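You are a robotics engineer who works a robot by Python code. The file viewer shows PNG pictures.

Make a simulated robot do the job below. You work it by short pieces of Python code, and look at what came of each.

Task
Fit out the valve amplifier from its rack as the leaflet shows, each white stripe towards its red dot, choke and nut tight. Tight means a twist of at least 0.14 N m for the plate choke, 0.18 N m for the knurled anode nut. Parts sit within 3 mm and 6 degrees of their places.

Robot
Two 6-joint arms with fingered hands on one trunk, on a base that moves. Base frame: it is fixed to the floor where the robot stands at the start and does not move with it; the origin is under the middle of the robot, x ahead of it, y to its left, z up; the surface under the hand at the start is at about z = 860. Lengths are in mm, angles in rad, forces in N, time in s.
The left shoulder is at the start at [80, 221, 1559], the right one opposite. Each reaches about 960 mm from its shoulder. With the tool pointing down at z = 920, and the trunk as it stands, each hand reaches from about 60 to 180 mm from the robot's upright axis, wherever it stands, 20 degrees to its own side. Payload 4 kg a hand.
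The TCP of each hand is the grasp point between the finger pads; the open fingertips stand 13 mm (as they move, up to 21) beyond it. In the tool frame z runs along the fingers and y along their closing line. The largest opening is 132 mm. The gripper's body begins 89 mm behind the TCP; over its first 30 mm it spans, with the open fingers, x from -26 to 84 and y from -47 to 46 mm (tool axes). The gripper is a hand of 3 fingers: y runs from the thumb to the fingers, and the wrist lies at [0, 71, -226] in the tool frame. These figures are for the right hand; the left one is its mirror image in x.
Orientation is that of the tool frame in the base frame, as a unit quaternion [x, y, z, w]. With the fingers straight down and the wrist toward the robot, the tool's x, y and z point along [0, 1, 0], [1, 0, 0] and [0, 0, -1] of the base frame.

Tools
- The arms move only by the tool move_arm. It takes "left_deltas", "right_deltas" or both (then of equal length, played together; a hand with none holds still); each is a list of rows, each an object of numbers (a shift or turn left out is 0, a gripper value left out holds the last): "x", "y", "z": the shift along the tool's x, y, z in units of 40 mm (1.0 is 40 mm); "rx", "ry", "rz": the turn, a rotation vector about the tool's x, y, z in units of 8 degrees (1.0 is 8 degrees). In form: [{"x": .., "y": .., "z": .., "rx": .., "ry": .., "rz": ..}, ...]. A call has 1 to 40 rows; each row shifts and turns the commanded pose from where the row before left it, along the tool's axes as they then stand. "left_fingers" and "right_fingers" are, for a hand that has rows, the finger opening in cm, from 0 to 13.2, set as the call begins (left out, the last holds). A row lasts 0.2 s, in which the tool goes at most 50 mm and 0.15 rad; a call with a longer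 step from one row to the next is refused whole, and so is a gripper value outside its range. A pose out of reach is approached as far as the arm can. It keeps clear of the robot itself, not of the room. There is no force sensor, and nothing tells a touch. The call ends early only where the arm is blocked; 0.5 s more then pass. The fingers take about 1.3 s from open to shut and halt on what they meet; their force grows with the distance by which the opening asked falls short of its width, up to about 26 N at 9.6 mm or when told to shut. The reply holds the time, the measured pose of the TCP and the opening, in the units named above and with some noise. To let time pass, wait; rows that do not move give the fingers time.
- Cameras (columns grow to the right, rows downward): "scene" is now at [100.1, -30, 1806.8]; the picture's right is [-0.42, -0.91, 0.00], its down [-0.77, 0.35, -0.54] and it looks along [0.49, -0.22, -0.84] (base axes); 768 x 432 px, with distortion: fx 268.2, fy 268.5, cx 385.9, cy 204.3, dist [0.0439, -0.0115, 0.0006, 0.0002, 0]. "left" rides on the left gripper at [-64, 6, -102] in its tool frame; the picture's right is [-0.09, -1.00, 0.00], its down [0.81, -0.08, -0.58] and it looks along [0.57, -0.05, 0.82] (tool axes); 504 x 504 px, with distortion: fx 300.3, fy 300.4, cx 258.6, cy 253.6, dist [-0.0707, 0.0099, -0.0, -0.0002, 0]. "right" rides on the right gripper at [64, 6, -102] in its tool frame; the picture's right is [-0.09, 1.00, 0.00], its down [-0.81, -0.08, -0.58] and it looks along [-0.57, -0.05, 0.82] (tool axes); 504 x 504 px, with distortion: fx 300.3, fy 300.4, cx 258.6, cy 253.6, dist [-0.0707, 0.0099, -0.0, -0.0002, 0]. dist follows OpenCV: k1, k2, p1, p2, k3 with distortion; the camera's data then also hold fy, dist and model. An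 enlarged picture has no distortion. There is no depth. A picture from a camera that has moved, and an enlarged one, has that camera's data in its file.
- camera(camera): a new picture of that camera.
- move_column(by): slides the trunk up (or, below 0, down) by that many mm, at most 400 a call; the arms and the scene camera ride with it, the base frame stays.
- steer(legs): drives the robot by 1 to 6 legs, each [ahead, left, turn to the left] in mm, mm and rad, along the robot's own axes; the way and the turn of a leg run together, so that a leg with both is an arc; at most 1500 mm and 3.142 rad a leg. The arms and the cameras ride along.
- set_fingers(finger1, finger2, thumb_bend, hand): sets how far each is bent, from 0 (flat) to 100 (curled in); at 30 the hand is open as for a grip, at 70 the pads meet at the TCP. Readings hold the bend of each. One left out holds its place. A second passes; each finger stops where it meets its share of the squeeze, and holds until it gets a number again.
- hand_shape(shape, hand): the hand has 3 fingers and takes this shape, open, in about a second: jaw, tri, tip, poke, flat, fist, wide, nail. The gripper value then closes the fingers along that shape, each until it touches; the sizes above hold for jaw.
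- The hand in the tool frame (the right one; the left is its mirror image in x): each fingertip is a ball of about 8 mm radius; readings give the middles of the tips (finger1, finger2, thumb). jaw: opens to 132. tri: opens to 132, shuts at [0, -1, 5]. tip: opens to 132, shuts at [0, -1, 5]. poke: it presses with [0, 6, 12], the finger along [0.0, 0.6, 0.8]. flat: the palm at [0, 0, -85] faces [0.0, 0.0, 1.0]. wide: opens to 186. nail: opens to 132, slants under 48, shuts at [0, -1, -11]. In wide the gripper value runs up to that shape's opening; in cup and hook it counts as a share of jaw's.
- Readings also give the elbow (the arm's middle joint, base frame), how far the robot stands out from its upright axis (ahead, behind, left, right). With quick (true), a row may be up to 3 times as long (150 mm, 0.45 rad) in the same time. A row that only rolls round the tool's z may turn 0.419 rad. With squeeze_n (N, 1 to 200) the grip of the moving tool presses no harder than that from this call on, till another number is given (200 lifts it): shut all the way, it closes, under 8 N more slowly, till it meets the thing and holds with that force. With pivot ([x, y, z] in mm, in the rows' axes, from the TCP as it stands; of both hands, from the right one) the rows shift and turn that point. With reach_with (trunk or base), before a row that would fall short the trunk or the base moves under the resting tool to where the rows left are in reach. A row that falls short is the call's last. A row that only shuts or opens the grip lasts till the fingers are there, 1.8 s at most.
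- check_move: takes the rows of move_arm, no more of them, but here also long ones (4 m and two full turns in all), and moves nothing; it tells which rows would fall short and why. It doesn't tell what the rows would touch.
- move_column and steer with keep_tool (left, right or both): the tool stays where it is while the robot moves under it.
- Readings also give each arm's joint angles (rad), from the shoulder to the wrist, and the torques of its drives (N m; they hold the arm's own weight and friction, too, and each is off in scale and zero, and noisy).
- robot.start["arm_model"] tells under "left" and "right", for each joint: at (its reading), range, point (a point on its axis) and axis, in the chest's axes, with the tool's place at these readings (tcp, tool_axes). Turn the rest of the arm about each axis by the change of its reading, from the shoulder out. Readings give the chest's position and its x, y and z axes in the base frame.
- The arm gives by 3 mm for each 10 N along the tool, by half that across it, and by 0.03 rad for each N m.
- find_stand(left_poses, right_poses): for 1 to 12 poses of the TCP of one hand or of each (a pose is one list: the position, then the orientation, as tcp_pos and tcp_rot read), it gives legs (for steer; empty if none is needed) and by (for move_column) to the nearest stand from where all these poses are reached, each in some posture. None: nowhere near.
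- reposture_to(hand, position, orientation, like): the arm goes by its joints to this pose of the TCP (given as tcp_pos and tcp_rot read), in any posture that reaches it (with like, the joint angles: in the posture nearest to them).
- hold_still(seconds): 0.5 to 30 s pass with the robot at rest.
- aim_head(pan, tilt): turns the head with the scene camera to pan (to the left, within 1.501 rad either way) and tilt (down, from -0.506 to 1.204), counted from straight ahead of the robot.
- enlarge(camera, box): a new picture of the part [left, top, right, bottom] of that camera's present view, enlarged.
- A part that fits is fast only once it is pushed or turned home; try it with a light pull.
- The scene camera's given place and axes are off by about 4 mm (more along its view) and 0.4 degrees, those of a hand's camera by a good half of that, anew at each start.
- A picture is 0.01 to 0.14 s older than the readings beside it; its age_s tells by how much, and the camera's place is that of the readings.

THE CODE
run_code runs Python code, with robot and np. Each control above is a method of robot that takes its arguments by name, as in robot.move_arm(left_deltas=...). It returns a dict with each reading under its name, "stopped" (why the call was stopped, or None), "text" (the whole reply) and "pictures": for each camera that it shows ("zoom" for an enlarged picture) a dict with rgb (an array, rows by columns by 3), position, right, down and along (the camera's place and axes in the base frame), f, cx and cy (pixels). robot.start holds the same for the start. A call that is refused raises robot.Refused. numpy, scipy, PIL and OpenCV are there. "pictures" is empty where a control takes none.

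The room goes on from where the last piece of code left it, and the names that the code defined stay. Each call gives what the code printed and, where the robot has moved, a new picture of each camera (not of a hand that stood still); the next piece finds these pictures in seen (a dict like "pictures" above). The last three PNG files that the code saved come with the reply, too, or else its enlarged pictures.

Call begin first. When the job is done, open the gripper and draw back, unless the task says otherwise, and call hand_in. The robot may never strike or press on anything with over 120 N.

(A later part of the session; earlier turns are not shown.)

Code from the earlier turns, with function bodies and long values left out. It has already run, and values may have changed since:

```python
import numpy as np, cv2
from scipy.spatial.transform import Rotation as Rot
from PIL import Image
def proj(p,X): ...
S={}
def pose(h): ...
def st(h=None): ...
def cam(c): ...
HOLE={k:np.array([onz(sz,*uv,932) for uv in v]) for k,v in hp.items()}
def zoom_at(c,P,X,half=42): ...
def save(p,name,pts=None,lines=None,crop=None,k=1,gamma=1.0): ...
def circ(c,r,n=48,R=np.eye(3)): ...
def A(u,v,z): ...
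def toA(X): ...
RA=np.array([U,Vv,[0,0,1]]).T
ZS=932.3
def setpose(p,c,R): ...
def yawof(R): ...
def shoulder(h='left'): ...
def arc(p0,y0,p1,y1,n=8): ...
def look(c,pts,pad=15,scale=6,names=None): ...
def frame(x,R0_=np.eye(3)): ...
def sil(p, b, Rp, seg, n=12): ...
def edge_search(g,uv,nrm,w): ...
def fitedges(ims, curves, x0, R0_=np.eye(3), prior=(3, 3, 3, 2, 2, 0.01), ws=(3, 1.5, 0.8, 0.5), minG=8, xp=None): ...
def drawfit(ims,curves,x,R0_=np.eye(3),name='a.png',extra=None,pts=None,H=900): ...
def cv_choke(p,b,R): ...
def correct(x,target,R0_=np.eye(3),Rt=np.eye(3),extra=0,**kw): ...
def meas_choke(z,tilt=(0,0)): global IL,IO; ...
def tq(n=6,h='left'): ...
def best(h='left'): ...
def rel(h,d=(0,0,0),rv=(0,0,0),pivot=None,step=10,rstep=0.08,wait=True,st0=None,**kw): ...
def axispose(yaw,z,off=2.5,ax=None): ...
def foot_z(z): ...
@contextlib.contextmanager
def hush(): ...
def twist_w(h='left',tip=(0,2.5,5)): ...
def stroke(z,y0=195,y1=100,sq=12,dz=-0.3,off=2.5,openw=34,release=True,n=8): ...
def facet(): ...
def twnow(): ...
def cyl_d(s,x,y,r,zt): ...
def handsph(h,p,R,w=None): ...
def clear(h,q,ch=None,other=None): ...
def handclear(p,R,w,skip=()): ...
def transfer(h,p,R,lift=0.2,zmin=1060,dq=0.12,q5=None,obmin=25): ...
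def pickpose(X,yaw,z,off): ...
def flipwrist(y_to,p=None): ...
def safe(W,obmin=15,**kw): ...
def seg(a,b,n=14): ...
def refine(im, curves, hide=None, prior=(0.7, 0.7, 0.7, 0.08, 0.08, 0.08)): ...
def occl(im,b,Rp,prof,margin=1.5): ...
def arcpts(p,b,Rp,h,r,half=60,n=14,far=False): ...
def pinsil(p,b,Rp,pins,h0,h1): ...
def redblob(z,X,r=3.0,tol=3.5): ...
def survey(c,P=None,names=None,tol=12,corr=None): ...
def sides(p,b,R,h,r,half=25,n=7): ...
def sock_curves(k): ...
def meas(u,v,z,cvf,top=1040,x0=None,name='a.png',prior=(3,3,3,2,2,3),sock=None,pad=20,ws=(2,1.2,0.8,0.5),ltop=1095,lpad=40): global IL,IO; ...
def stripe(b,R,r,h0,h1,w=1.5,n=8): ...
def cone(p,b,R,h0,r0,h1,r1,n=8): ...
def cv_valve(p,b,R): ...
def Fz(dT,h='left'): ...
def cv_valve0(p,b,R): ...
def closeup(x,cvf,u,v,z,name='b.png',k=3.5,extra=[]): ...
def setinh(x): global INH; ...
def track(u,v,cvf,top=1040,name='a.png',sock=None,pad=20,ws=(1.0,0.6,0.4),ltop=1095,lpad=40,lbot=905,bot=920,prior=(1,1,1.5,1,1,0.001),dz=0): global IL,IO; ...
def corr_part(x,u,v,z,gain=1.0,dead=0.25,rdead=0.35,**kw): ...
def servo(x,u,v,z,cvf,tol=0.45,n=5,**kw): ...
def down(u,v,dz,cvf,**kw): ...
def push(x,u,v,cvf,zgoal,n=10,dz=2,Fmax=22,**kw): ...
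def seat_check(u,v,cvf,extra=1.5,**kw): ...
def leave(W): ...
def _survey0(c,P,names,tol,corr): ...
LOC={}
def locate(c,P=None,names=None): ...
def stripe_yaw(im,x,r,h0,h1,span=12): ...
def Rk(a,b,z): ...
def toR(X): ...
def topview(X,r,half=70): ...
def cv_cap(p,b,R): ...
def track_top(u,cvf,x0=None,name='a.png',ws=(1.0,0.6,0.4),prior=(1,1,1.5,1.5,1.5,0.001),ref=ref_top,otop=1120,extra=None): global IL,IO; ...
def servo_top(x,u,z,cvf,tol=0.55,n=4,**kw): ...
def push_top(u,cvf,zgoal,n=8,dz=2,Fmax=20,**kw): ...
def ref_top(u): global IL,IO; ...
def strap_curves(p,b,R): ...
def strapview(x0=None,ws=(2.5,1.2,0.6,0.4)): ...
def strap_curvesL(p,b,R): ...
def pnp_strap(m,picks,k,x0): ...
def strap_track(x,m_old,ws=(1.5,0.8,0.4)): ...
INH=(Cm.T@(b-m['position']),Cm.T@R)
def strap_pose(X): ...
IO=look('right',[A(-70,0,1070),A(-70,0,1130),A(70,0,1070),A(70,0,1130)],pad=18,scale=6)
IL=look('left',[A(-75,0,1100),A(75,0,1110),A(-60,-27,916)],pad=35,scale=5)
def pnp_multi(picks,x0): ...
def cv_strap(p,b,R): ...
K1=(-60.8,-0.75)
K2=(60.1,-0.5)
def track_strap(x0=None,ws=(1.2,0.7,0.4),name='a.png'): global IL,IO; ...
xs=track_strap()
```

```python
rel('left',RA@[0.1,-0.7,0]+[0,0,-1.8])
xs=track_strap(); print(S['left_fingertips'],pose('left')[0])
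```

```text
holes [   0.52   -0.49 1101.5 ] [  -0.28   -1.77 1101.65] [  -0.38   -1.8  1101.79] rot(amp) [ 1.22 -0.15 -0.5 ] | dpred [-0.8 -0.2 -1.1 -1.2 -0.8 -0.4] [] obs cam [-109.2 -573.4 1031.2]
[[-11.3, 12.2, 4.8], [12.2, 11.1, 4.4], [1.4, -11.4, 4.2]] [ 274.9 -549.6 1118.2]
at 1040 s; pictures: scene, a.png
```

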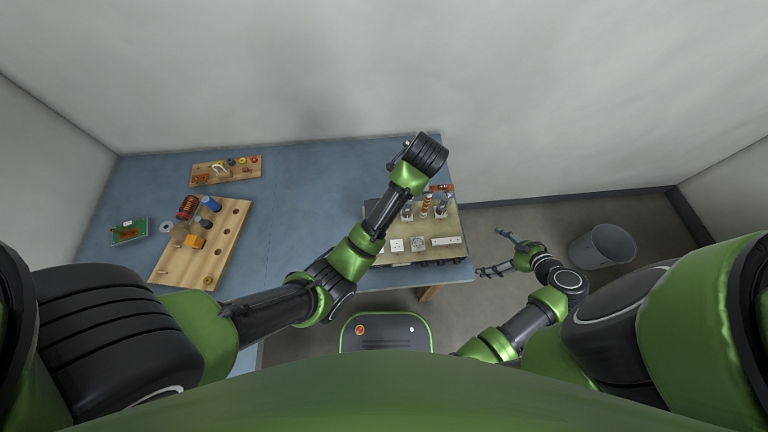

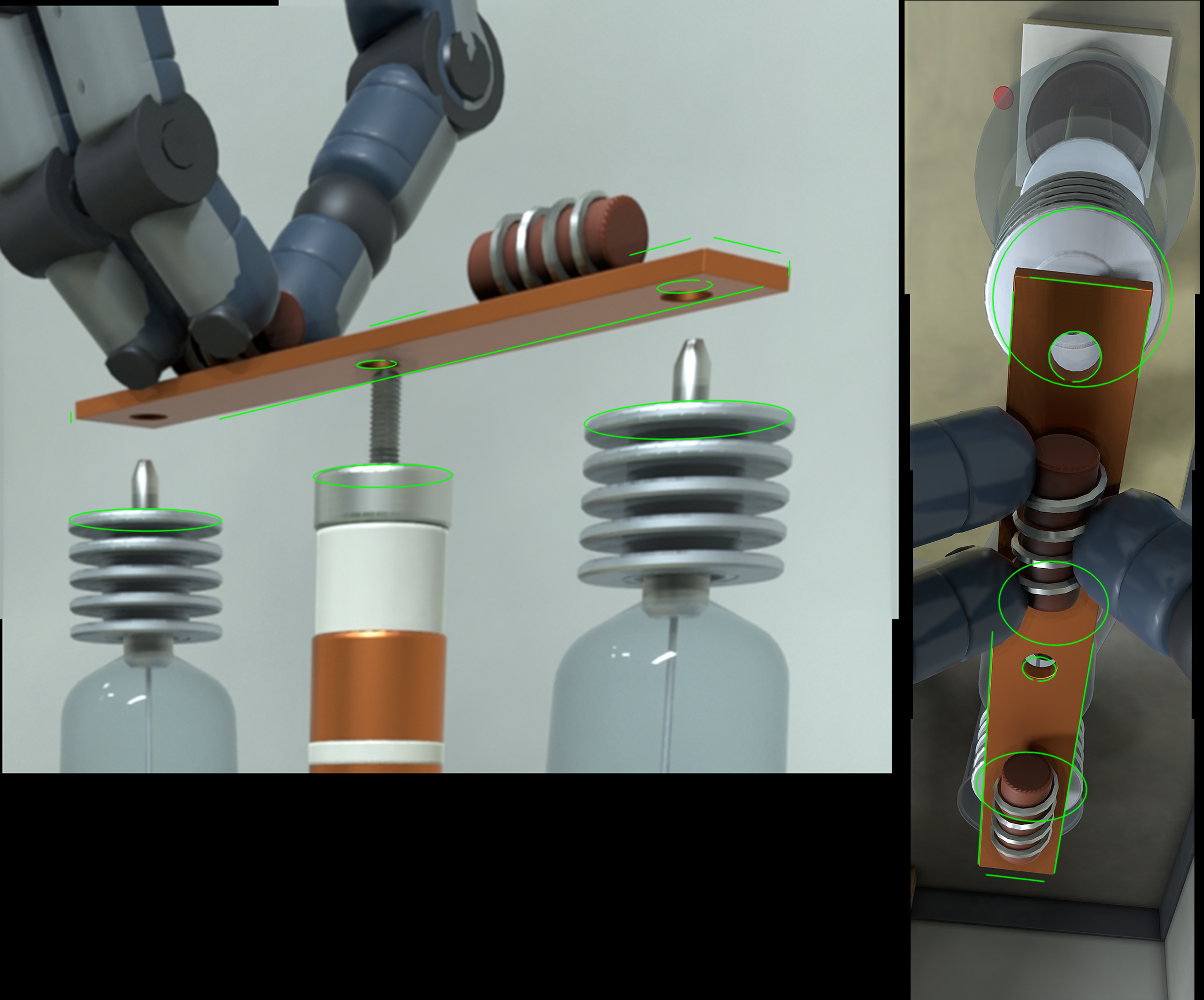

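```python
def track_strap(x0=None,ws=(1.2,0.7,0.4),name='a.png'):
    global IO,IL
    I3=np.eye(3)
    with hush():
        IO=look('right',[A(-70,0,1062),A(-70,0,1120),A(70,0,1062),A(70,0,1120)],pad=16,scale=6); IL=look('left',[A(-85,0,916),A(-80,0,1090),A(75,0,1100),A(-60,-27,916)],pad=32,scale=5)
    c0=IL['c'].copy()
    a=np.radians(np.linspace(65,295,30)); rim=np.array([A(K1[0]+13.75*np.cos(t),K1[1]+13.75*np.sin(t),1085.5) for t in a])
    sc=sock_curves('v1')
    for k in range(2):
        piv=IL['position']; cs=[rim-piv,sc[4]-piv,sc[3]-piv]
        with hush(): x=fitedges([IL],lambda p,b,R:[c@R.T+b for c in cs],np.r_[piv,0,0,0],prior=(1.5,1.5,0.7,.2,.2,.1),ws=(2.2,1.0,0.5) if k==0 else (0.6,0.4))
        b,R=frame(x); c2=R.T@(piv-b)+piv; R2=R.T@IL['R']; IL=setpose(IL,c2,R2); IL['c']=c2; IL['R']=R2
    if x0 is None:
        b=IL['c']+IL['R']@INH[0]; Rp=IL['R']@INH[1]; x0=np.r_[b,np.degrees(Rot.from_matrix(Rp@RA.T).as_rotvec())]
    with hush(): x=fitedges([IO,IL],cv_strap,x0,RA,prior=(1.5,1.5,1.5,2,2,1),ws=ws)
    b,R=frame(x,RA); H=[toA(b+R@[u,0,-3]) for u in(-60,0,60)]
    print('holes',(H[0]-[*K1,0]).round(2),H[1].round(2),(H[2]-[*K2,0]).round(2),'rot(amp)',(RA.T@x[3:]).round(2),'| dpred',(x-x0).round(1),LOC['left'],'refine',(IL['c']-c0).round(1))
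    if name: drawfit([IO,IL],cv_strap,x,RA,extra=[circ(A(*K1,1085.5),13.75),circ(A(*K2,1085.5),13.75),circ(A(0,0,1085.7),11),sc[4],sc[3]],name=name,H=1000)
    setinh(x); return x
xs=track_strap(np.r_[A(-0.2,-0.8,1104.5),0,0,-0.1],ws=(1.5,1.0,0.6,0.4))
```

```text
Traceback (most recent call last):
  File "code134", line 20, in <module>
    xs=track_strap(np.r_[A(-0.2,-0.8,1104.5),0,0,-0.1],ws=(1.5,1.0,0.6,0.4))
  File "code134", line 10, in track_strap
    piv=IL['position']; cs=[rim-piv,sc[4]-piv,sc[3]-piv]
                                    ~~^^^
IndexError: list index out of range
at 1040 s; pictures: 4668_zoom.png, 4669_zoom.png, 4670_zoom.png
```

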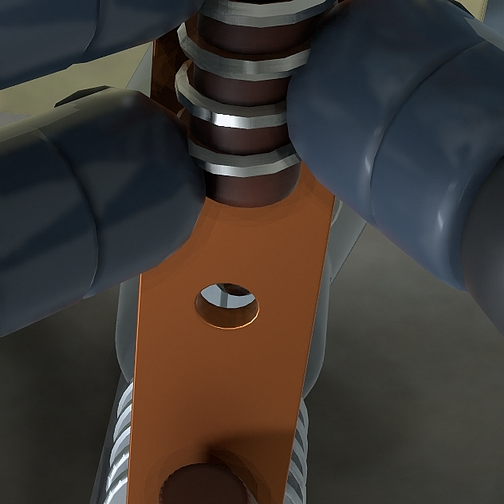

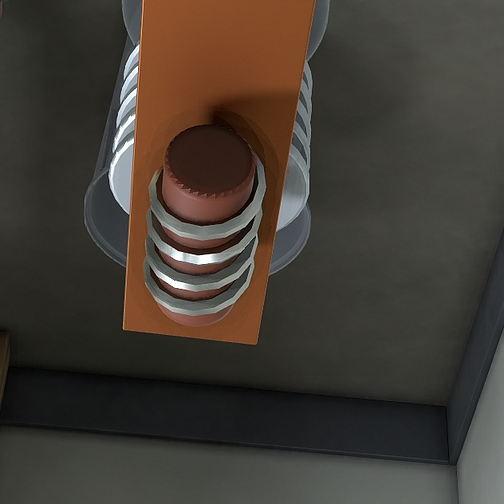

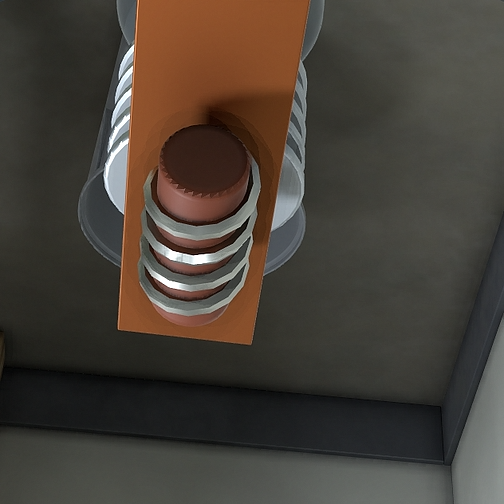

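```python
def track_strap(x0=None,ws=(1.2,0.7,0.4),name='a.png'):
    global IO,IL
    I3=np.eye(3)
    with hush():
        IO=look('right',[A(-70,0,1062),A(-70,0,1120),A(70,0,1062),A(70,0,1120)],pad=16,scale=6); IL=look('left',[A(-85,0,916),A(-80,0,1090),A(75,0,1100),A(-60,-27,916)],pad=32,scale=5)
    c0=IL['c'].copy()
    a=np.radians(np.linspace(65,295,30)); rim=np.array([A(K1[0]+13.75*np.cos(t),K1[1]+13.75*np.sin(t),1085.5) for t in a])
    sc=sock_curves('v1'); dot=circ(HOLE['d_v1'][0],3.1,16)[:-1]
    for k in range(2):
        piv=IL['position']; cs=[rim-piv,dot-piv,sc[3]-piv]
        with hush(): x=fitedges([IL],lambda p,b,R:[c@R.T+b for c in cs],np.r_[piv,0,0,0],prior=(1.5,1.5,0.7,.2,.2,.1),ws=(2.2,1.0,0.5) if k==0 else (0.6,0.4))
        b,R=frame(x); c2=R.T@(piv-b)+piv; R2=R.T@IL['R']; IL=setpose(IL,c2,R2); IL['c']=c2; IL['R']=R2
    if x0 is None:
        b=IL['c']+IL['R']@INH[0]; Rp=IL['R']@INH[1]; x0=np.r_[b,np.degrees(Rot.from_matrix(Rp@RA.T).as_rotvec())]
    with hush(): x=fitedges([IO,IL],cv_strap,x0,RA,prior=(1.5,1.5,1.5,2,2,1),ws=ws)
    b,R=frame(x,RA); H=[toA(b+R@[u,0,-3]) for u in(-60,0,60)]
    print('holes',(H[0]-[*K1,0]).round(2),H[1].round(2),(H[2]-[*K2,0]).round(2),'rot(amp)',(RA.T@x[3:]).round(2),'| dpred',(x-x0).round(1),LOC['left'],'refine',(IL['c']-c0).round(1))
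    if name: drawfit([IO,IL],cv_strap,x,RA,extra=[circ(A(*K1,1085.5),13.75),circ(A(*K2,1085.5),13.75),circ(A(0,0,1085.7),11),dot,sc[3]],name=name,H=1000)
    setinh(x); return x
xs=track_strap(np.r_[A(-0.2,-0.8,1104.5),0,0,-0.1],ws=(1.5,1.0,0.6,0.4))
```

```text
Traceback (most recent call last):
  File "code135", line 20, in <module>
    xs=track_strap(np.r_[A(-0.2,-0.8,1104.5),0,0,-0.1],ws=(1.5,1.0,0.6,0.4))
  File "code135", line 10, in track_strap
    piv=IL['position']; cs=[rim-piv,dot-piv,sc[3]-piv]
                                            ~~^^^
IndexError: list index out of range
at 1040 s; pictures: 4700_zoom.png, 4701_zoom.png, 4702_zoom.png
```

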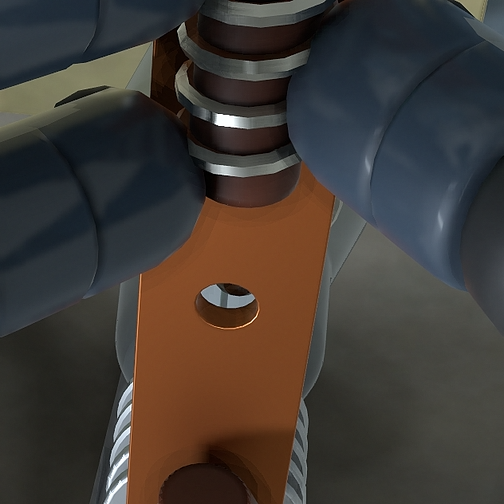

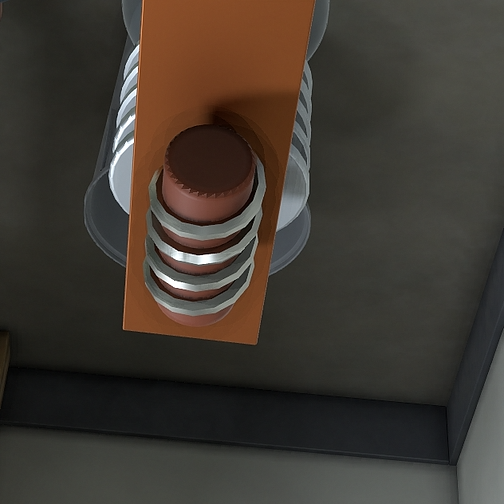

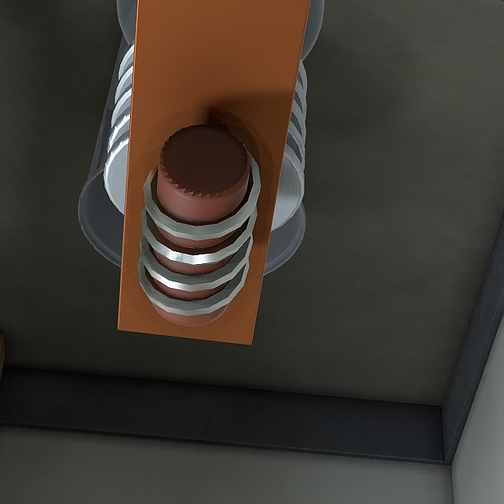

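```python
def track_strap(x0=None,ws=(1.2,0.7,0.4),name='a.png'):
    global IO,IL
    I3=np.eye(3)
    with hush():
        IO=look('right',[A(-70,0,1062),A(-70,0,1120),A(70,0,1062),A(70,0,1120)],pad=16,scale=6); IL=look('left',[A(-85,0,916),A(-80,0,1090),A(75,0,1100),A(-60,-27,916)],pad=32,scale=5)
    c0=IL['c'].copy()
    a=np.radians(np.linspace(65,295,30)); rim=np.array([A(K1[0]+13.75*np.cos(t),K1[1]+13.75*np.sin(t),1085.5) for t in a])
    e3=seg(A(-81,-19,ZS),A(-81,19,ZS),16); dot=circ(HOLE['d_v1'][0],3.1,16)[:-1]
    for k in range(2):
        piv=IL['position']; cs=[rim-piv,dot-piv,e3-piv]
        with hush(): x=fitedges([IL],lambda p,b,R:[c@R.T+b for c in cs],np.r_[piv,0,0,0],prior=(1.5,1.5,0.7,.2,.2,.1),ws=(2.2,1.0,0.5) if k==0 else (0.6,0.4))
        b,R=frame(x); c2=R.T@(piv-b)+piv; R2=R.T@IL['R']; IL=setpose(IL,c2,R2); IL['c']=c2; IL['R']=R2
    if x0 is None:
        b=IL['c']+IL['R']@INH[0]; Rp=IL['R']@INH[1]; x0=np.r_[b,np.degrees(Rot.from_matrix(Rp@RA.T).as_rotvec())]
    with hush(): x=fitedges([IO,IL],cv_strap,x0,RA,prior=(1.5,1.5,1.5,2,2,1),ws=ws)
    b,R=frame(x,RA); H=[toA(b+R@[u,0,-3]) for u in(-60,0,60)]
    print('holes',(H[0]-[*K1,0]).round(2),H[1].round(2),(H[2]-[*K2,0]).round(2),'rot(amp)',(RA.T@x[3:]).round(2),'| dpred',(x-x0).round(1),LOC['left'],'refine',(IL['c']-c0).round(1))
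    if name: drawfit([IO,IL],cv_strap,x,RA,extra=[circ(A(*K1,1085.5),13.75),circ(A(*K2,1085.5),13.75),circ(A(0,0,1085.7),11),dot,e3],name=name,H=1000)
    setinh(x); return x
xs=track_strap(np.r_[A(-0.2,-0.8,1104.5),0,0,-0.1],ws=(1.5,1.0,0.6,0.4))
```

```text
holes [  -0.49    1.11 1102.81] [  -1.3    -0.13 1101.91] [  -1.4    -0.12 1101.02] rot(amp) [ 1.55  0.85 -0.48] | dpred [ 1.2  0.3  0.4 -0.5 -1.7 -0.4] [] refine [ 1.1 -1.4  2.1]
at 1040 s; pictures: a.png
```

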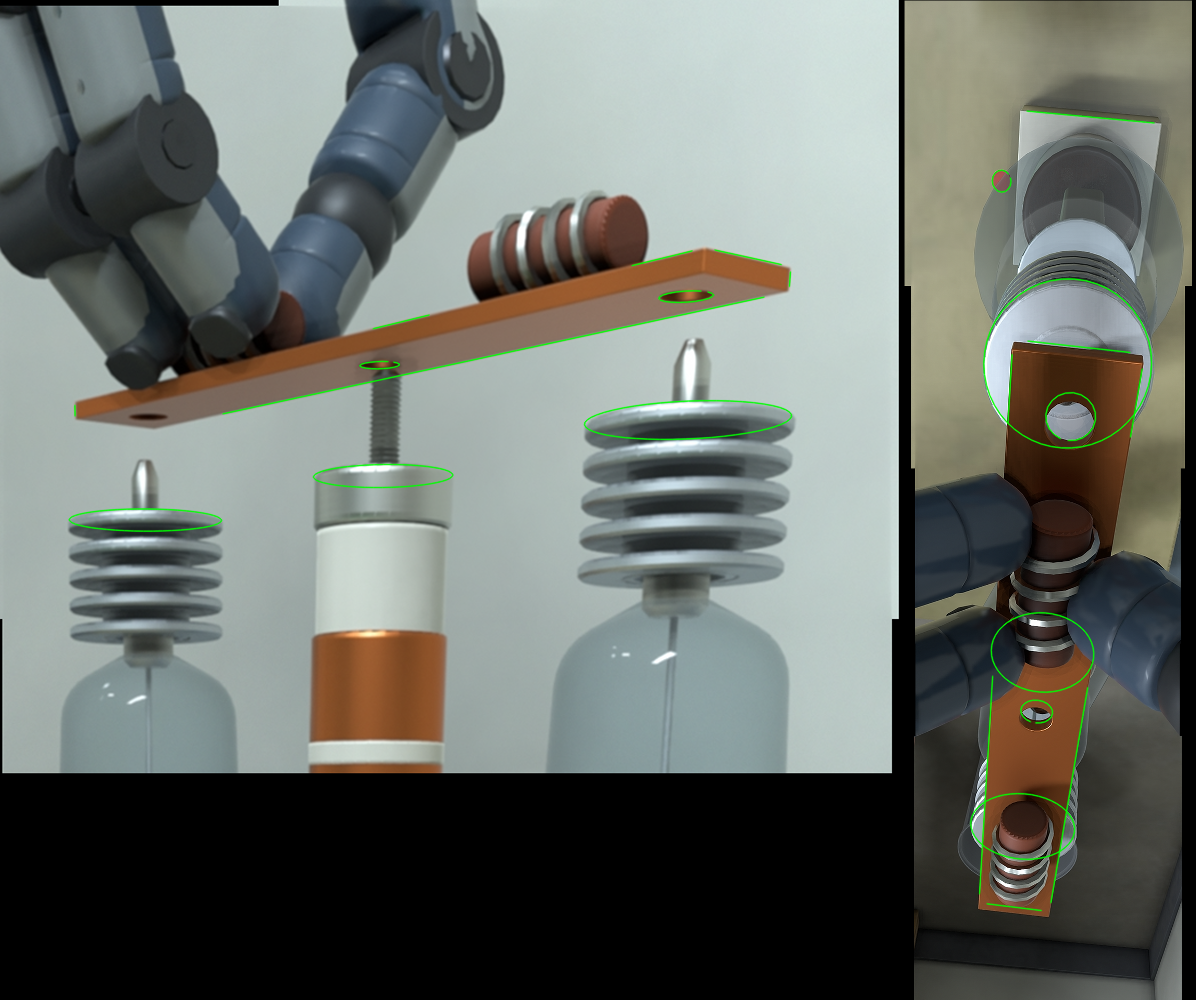

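```python
def cv_strap(p,b,R):
    P_=lambda u,v,h=0:b+R@[u,v,h]
    if p['cam']=='left': return strap_curvesL(p,b,R)+[seg(P_(-70,-7,-3),P_(-70,7,-3),8)]
    return [circ(P_(0,0,-3),3.1,20,R)[:-1],circ(P_(60,0,-3),3.6,20,R)[:-1],circ(P_(-60,0,-3),3.6,20,R)[:-1],seg(P_(-50,9,-3),P_(66,9,-3),24),seg(P_(8,-9,0),P_(20,-9,0),5),seg(P_(58,-9,0),P_(68,-9,0),5),seg(P_(70,-7,0),P_(70,7,0),6),seg(P_(70,9,-0.6),P_(70,9,-2.4),3),seg(P_(-70,-9,-0.6),P_(-70,-9,-2.4),3)]
x0=xs.copy(); x0[:3]+=RA@[1.3,-0.9,0]
xs=track_strap(x0,ws=(0.8,0.6,0.4))
b,R=frame(xs,RA); save(IL,'b.png',lines=cv_strap(IL,b,R),k=1.0)
```

```text
holes [   0.87    1.05 1102.67] [   0.06   -0.19 1101.8 ] [  -0.05   -0.18 1100.92] rot(amp) [ 1.79  0.83 -0.48] | dpred [ 0.5 -0.6 -0.1 -0.2 -0.1  0. ] [] refine [ 1.1 -1.4  2.1]
at 1040 s; pictures: a.png, b.png
```

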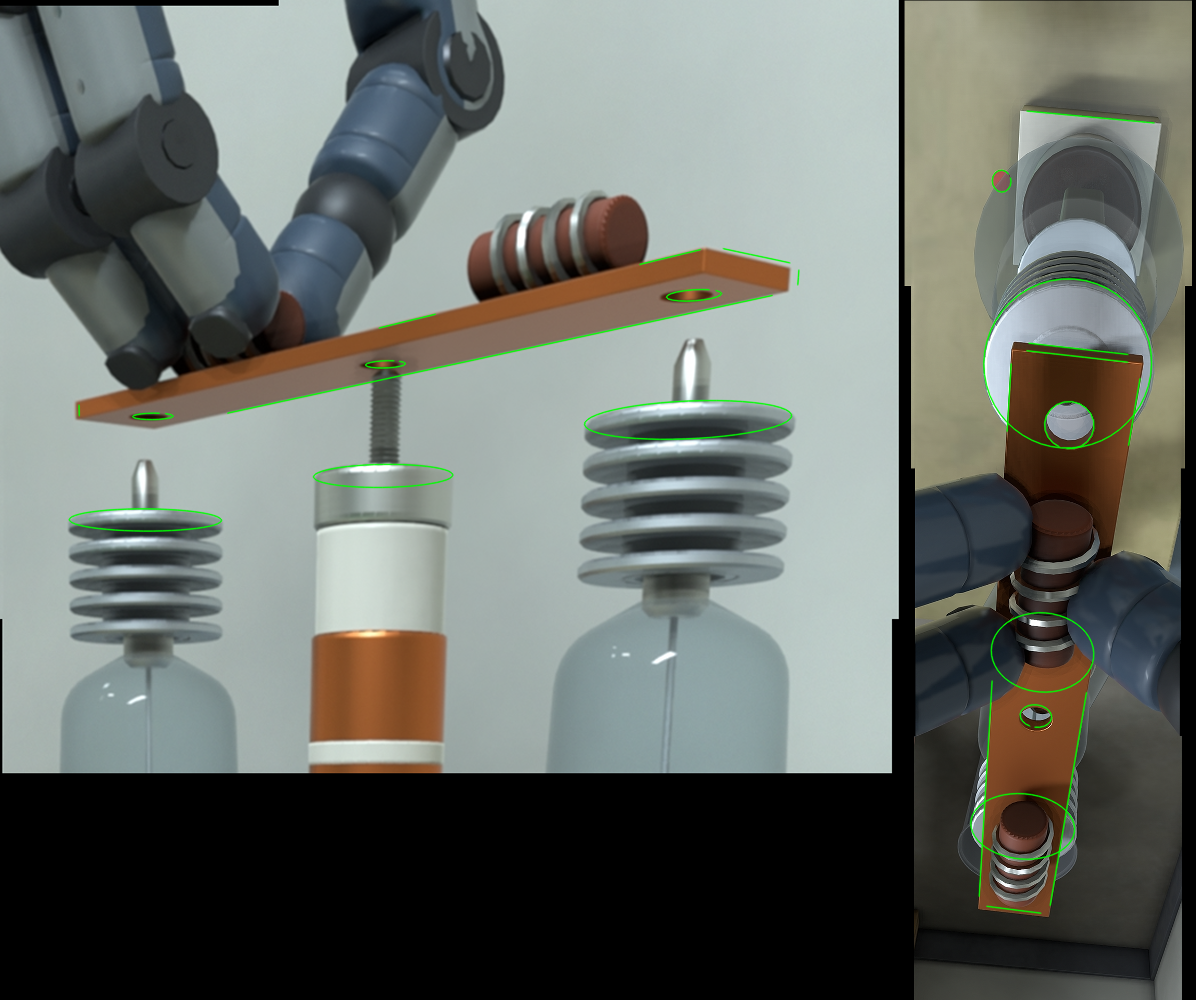

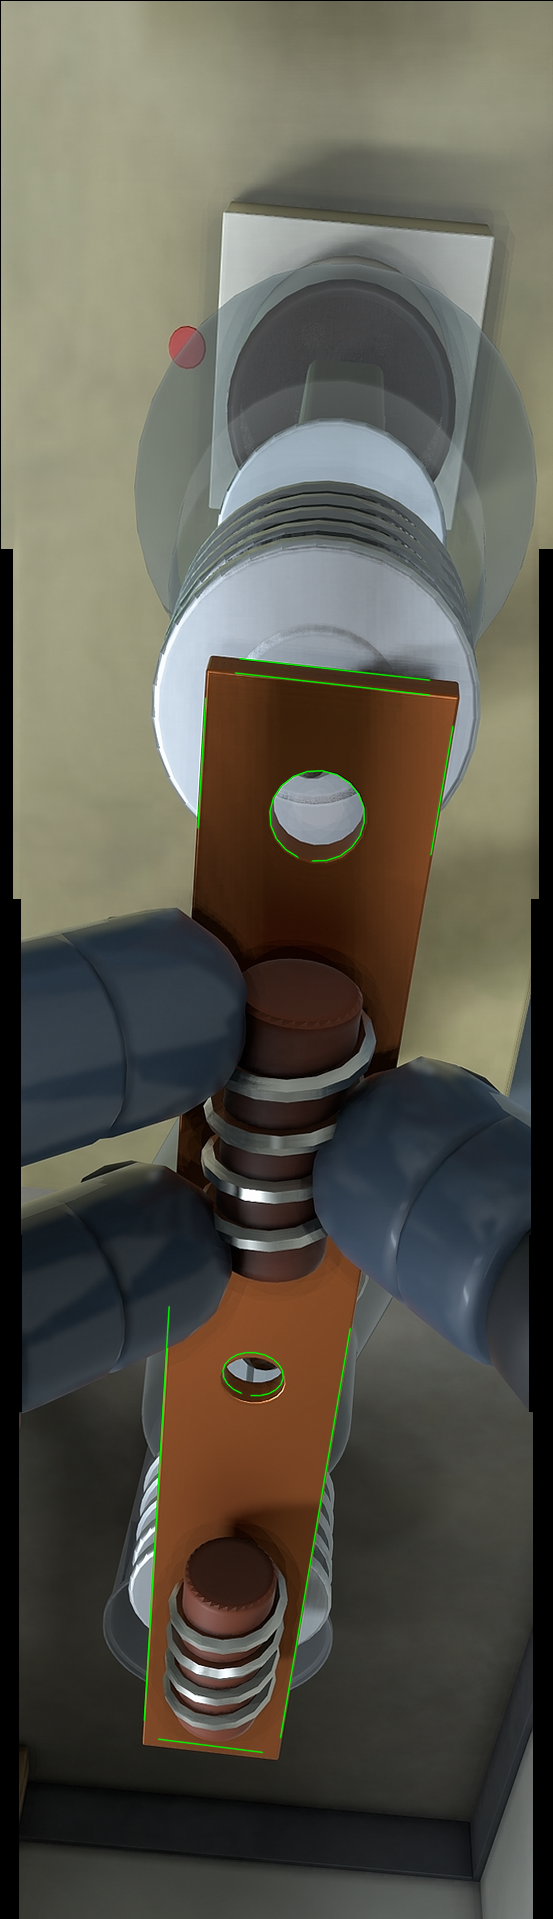

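```python
T0=tq(2)
rel('left',RA@[0.4,0.3,0]+[0,0,0.3],wait=False)
rel('left',[0,0,-3.3],step=1.5)
x0=xs.copy(); x0[:3]+=RA@[-0.2,0,-3]
xs=track_strap(x0); print(S['left_fingertips'],pose('left')[0],Fz(tq(2)-T0))
```

```text
holes [   0.59    0.31 1099.71] [  -0.22   -0.35 1098.76] [  -0.33    0.25 1097.81] rot(amp) [3.89 0.91 0.06] | dpred [-0.1  0.2 -0.  -1.5 -1.5  0.5] [] refine [ 1.7 -0.2  2.3]
[[-11.3, 12.2, 4.8], [12.2, 11.1, 4.4], [1.4, -11.4, 4.2]] [ 272.9 -549.9 1116.6] [ 0.239 -0.123  0.398]
at 1044 s; pictures: scene, a.png
```

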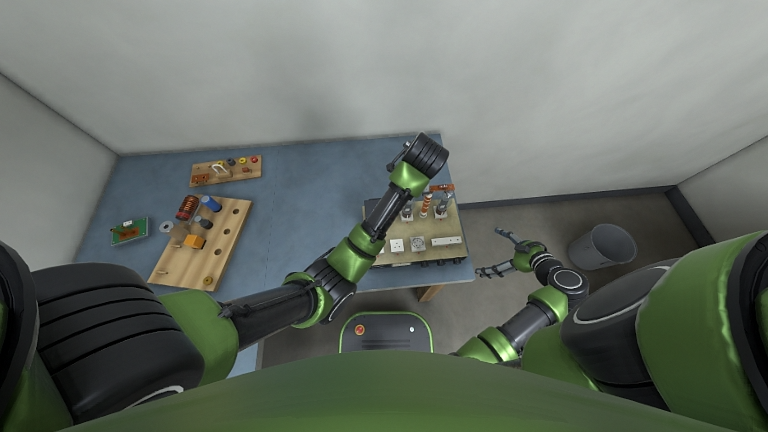

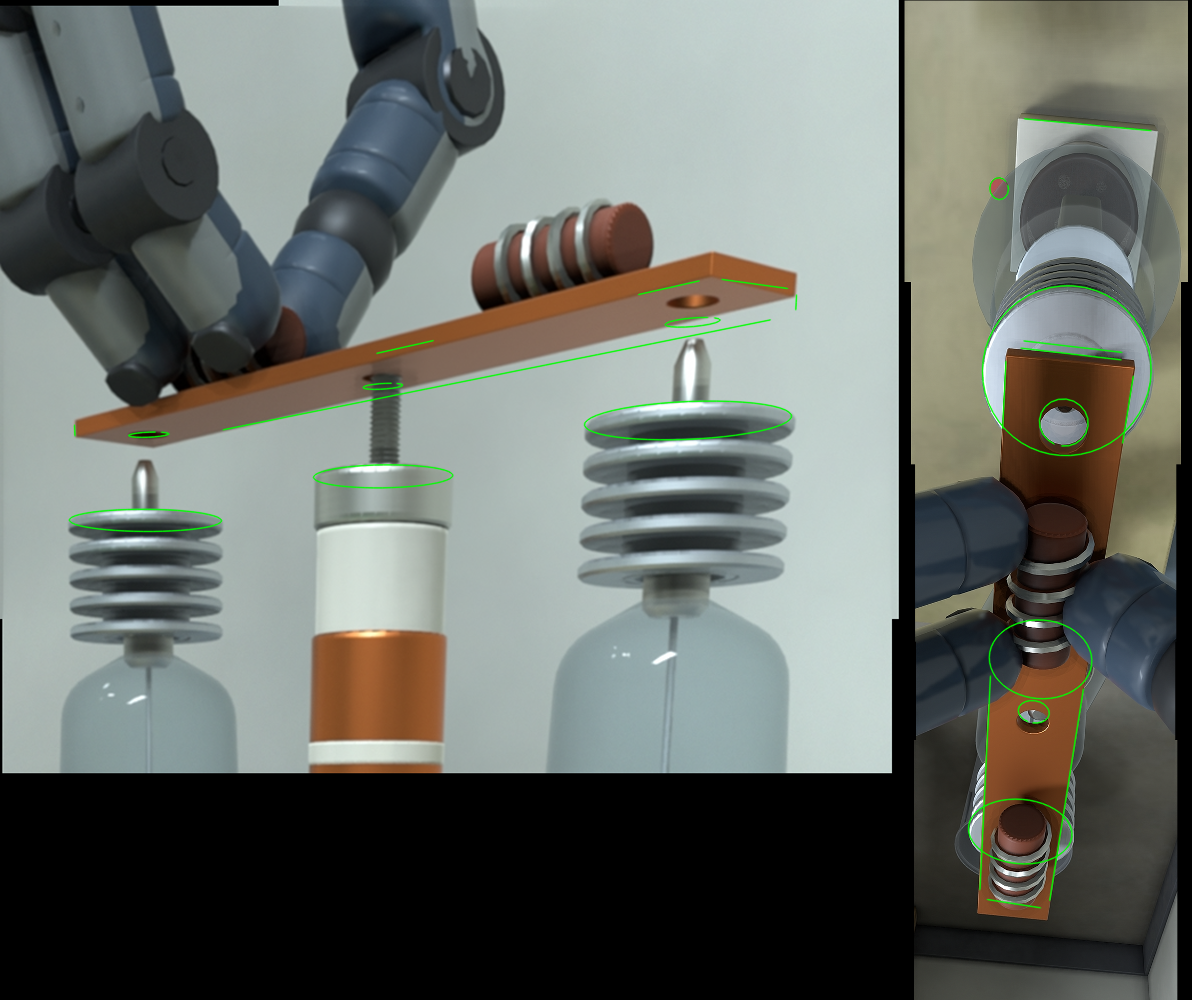

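```python
uv=proj(IO,A(0,0,1100)).astype(int); save(IO,'a.png',crop=[uv[0]-70,uv[1]-60,uv[0]+70,uv[1]+60],k=6)
uv=proj(IL,A(0,0,1101)).astype(int); save(IL,'b.png',crop=[uv[0]-70,uv[1]-60,uv[0]+70,uv[1]+70],k=6,gamma=0.7); print(toA(IL['c']),toA(IO['c']))
```

```text
[-106.031   -2.461 1212.049] [ 258.014 -246.826 1031.24 ]
at 1044 s; pictures: a.png, b.png
```

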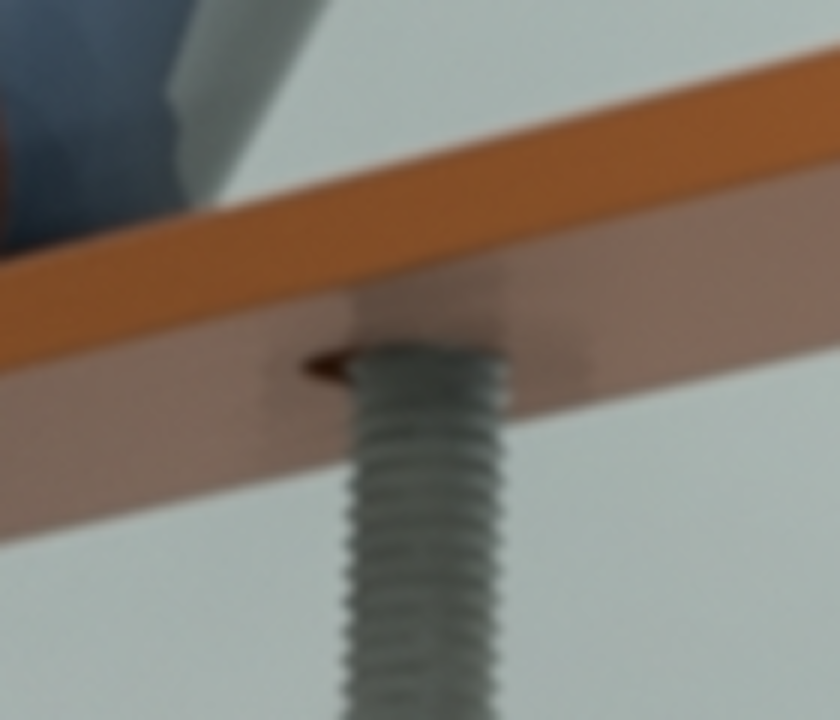

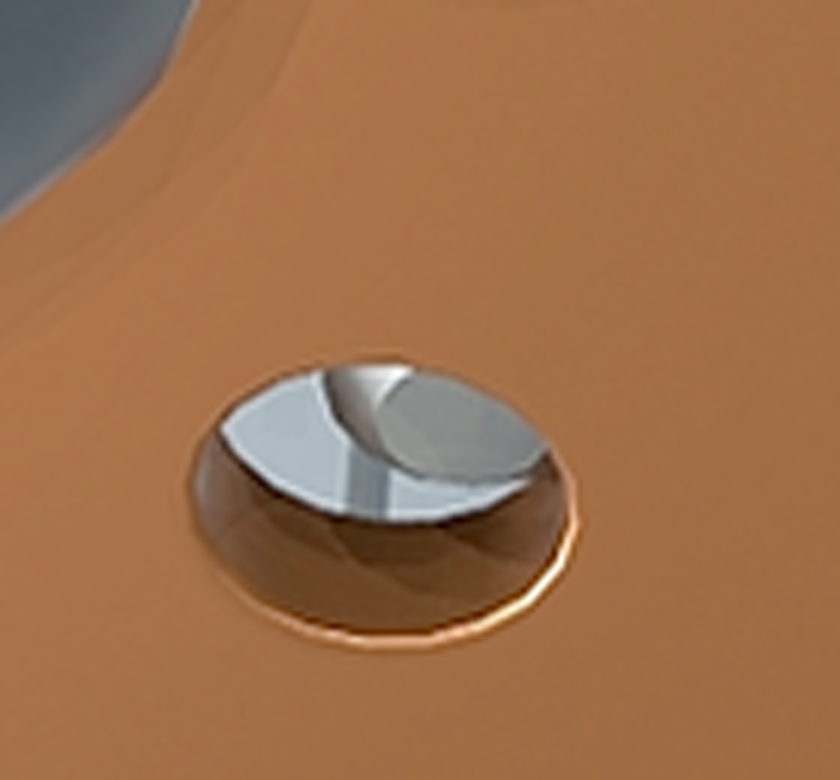

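```python
def holeview():
    global IO,IL
    with hush():
        IO=look('right',[A(-70,0,1062),A(-70,0,1120),A(70,0,1062),A(70,0,1120)],pad=16,scale=6)
    P=cam('left'); z=zoom_at('left',P,A(0,0,1098),42); z2=zoom_at('left',P,A(-60,0,1098),42)
    Image.fromarray(IO['rgb']).save('a.png'); Image.fromarray((255*(np.hstack([z['rgb'],z2['rgb']])/255.)**0.7).astype(np.uint8)).save('b.png')
rel('left',RA@[-0.3,1.1,0])
holeview(); print(S['left_fingertips'],pose('left')[0],Fz(tq(1)-T0))
```

```text
[[-11.3, 12.2, 4.8], [12.2, 11.1, 4.4], [1.4, -11.4, 4.2]] [ 273.6 -550.9 1115.9] [0.251 0.104 1.048]
at 1046 s; pictures: scene, a.png, b.png
```

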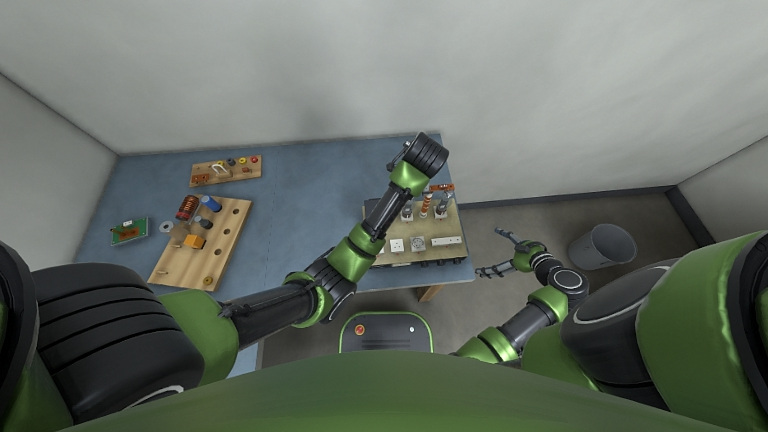

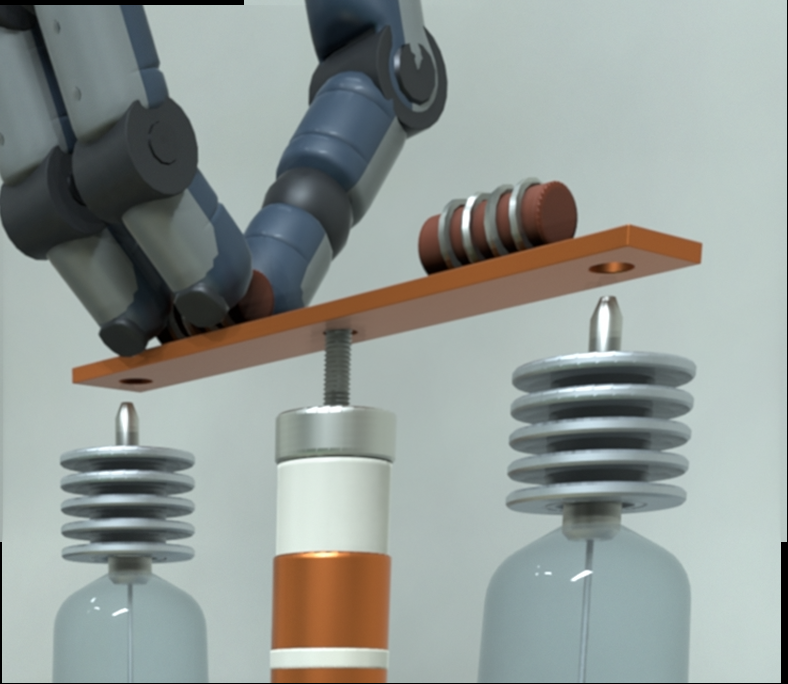

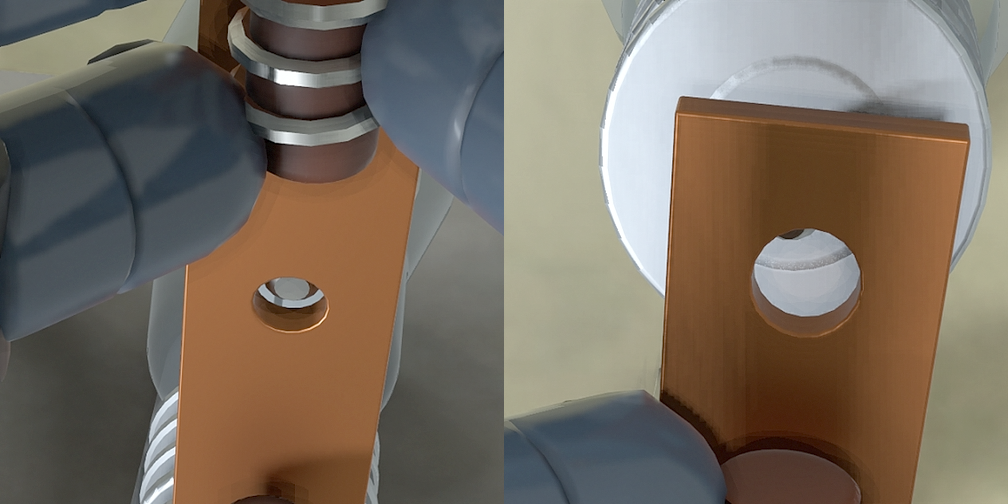

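```python
def obs_strap(x0,ws=(2.5,1.2,0.7,0.4)):
    with hush(): x=fitedges([IO],cv_strap,x0,RA,prior=(0.3,0.3,2,1,2,1),ws=ws)
    b,R=frame(x,RA); H=[toA(b+R@[u,0,-3]) for u in(-60,0,60)]
    print('holes',(H[0]-[*K1,0]).round(2),H[1].round(2),(H[2]-[*K2,0]).round(2),'rot(amp)',(RA.T@x[3:]).round(2))
    save(IO,'a.png',lines=cv_strap(IO,b,R)); return x
rel('left',[0,0,-3],step=1.5)
holeview(); print(S['left_fingertips'],pose('left')[0],Fz(tq(1)-T0))
xs=obs_strap(np.r_[A(0,0,1099.7),RA@[0,-0.7,0]])
```

```text
[[-11.3, 12.2, 4.8], [12.2, 11.1, 4.4], [1.4, -11.4, 4.2]] [ 273.4 -550.  1111.8] [0.228 0.117 1.01 ]
holes [   0.59    1.15 1095.59] [  -0.21    0.05 1095.62] [  -0.31    0.2  1095.66] rot(amp) [ 0.89 -0.04 -0.33]
at 1048 s; pictures: scene, left, b.png, a.png
```

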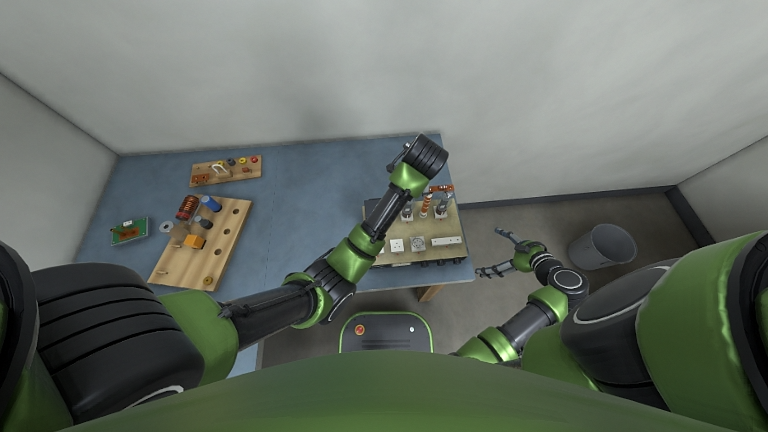

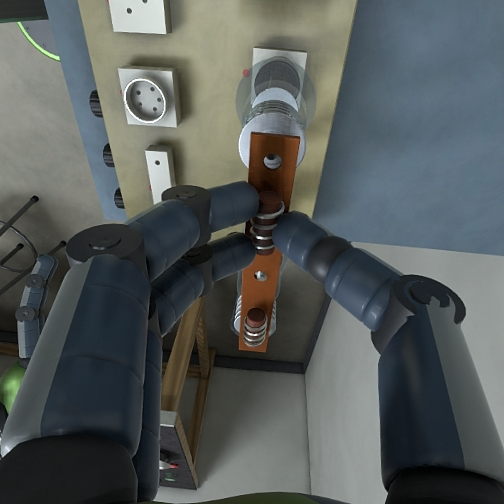

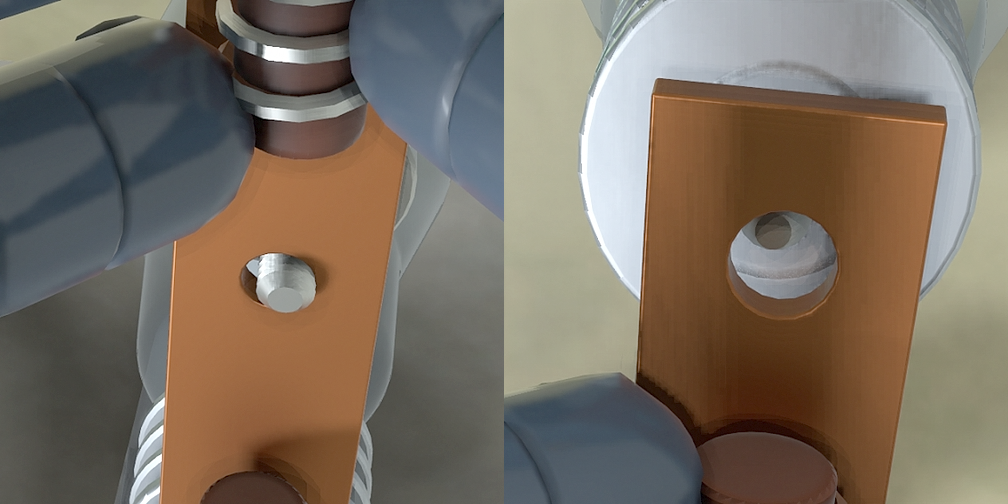

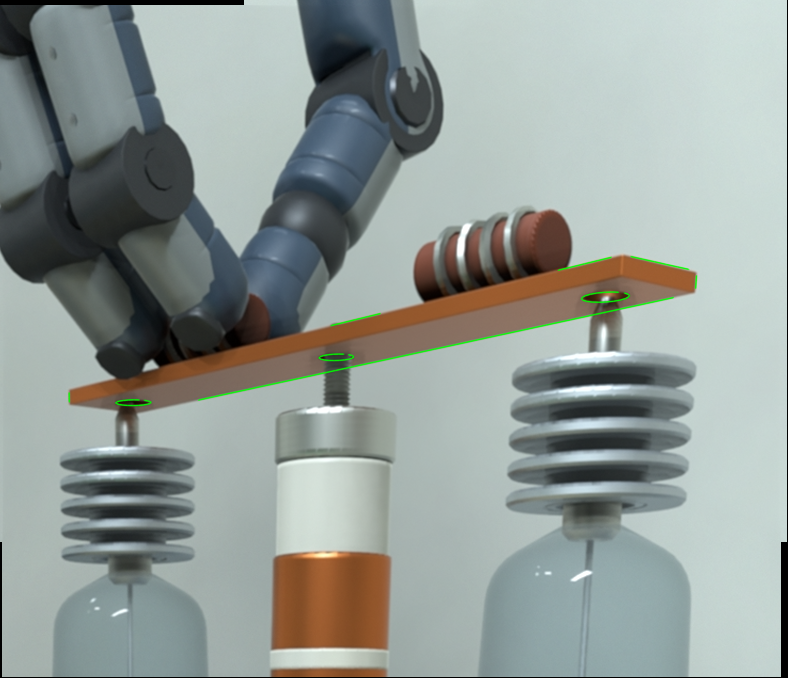

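```python
rel('left',[0,0,-1.5],[0,0,0.5],pivot=A(0,0,1097),step=1.5)
rel('left',[0,0,-3],step=1.5)
holeview(); print(S['left_fingertips'],pose('left')[0],Fz(tq(1)-T0))
xs[2]-=4.5; xs=obs_strap(xs)
```

```text
[[-11.3, 12.2, 4.8], [12.2, 11.1, 4.4], [1.4, -11.4, 4.2]] [ 274.  -551.1 1109.1] [ 0.347 -0.324 -0.15 ]
holes [   1.15    1.56 1091.72] [   0.35    0.77 1091.55] [   0.25    1.22 1091.38] rot(amp) [ 1.26  0.16 -0.04]
at 1051 s; pictures: scene, left, b.png, a.png
```

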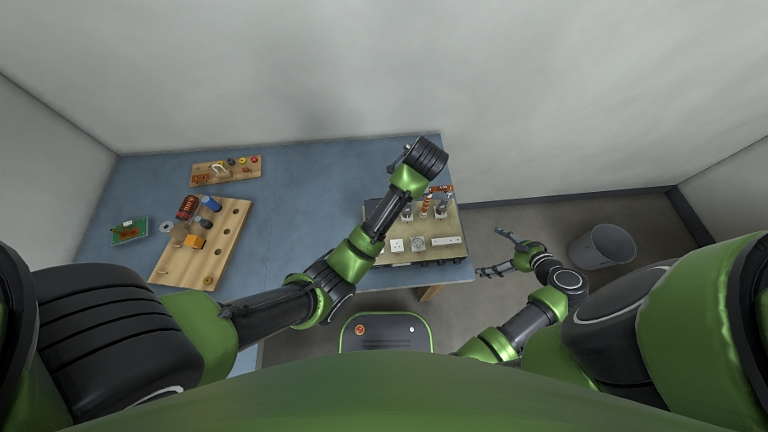

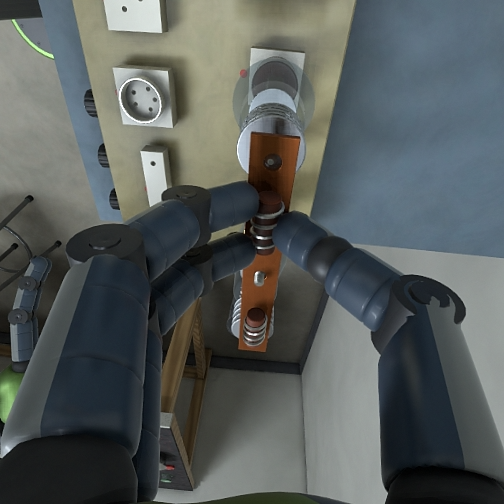

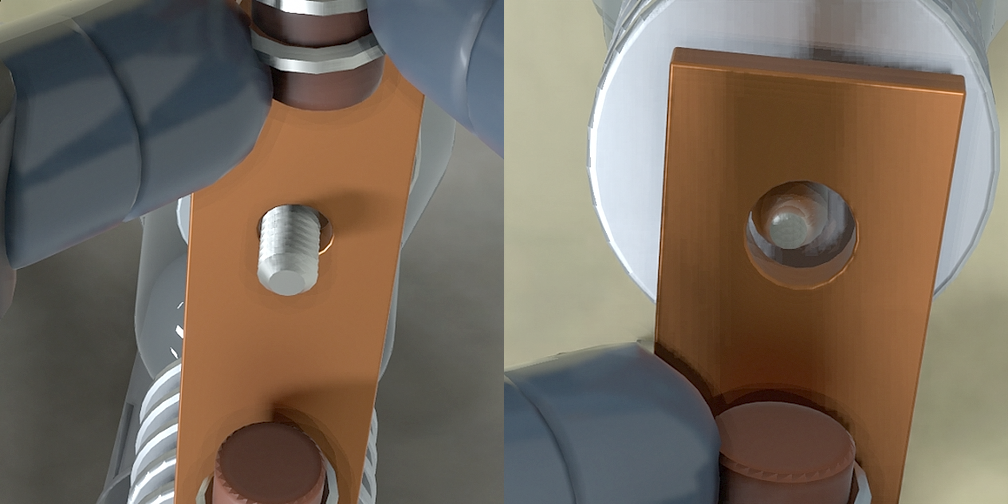

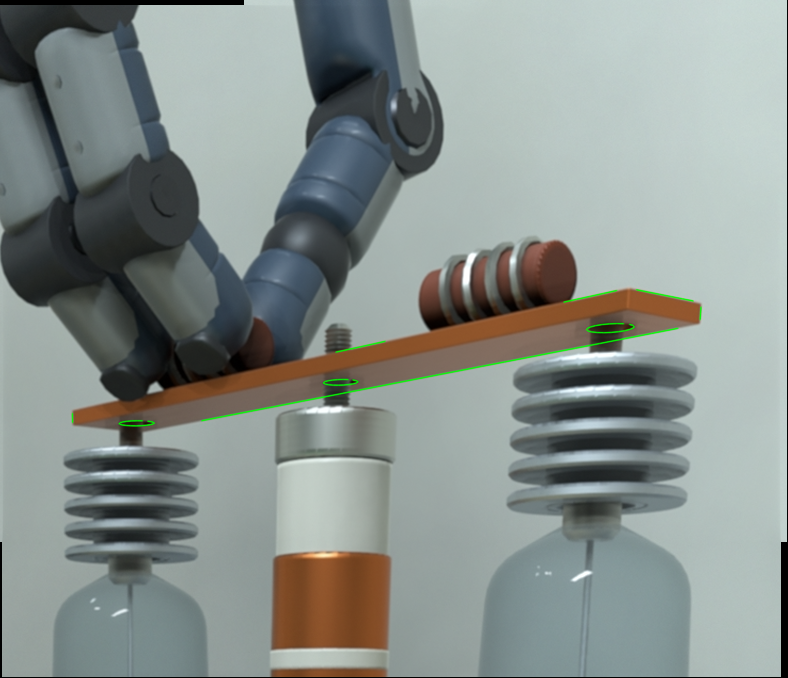

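```python
rel('left',RA@[-0.2,-0.5,0]+[0,0,-3],step=1.5)
rel('left',[0,0,-2.6],step=1.5)
holeview(); print(S['left_fingertips'],pose('left')[0],Fz(tq(1)-T0))
xs[2]-=5.6; xs=obs_strap(xs)
```

```text
[[-11.3, 12.2, 4.8], [12.2, 11.1, 4.4], [1.4, -11.4, 4.2]] [ 274.2 -550.  1101.6] [0.038 0.404 0.454]
holes [   0.58    0.98 1086.94] [  -0.22    0.29 1086.53] [  -0.33    0.85 1086.13] rot(amp) [0.98 0.39 0.05]
at 1054 s; pictures: scene, left, b.png, a.png
```

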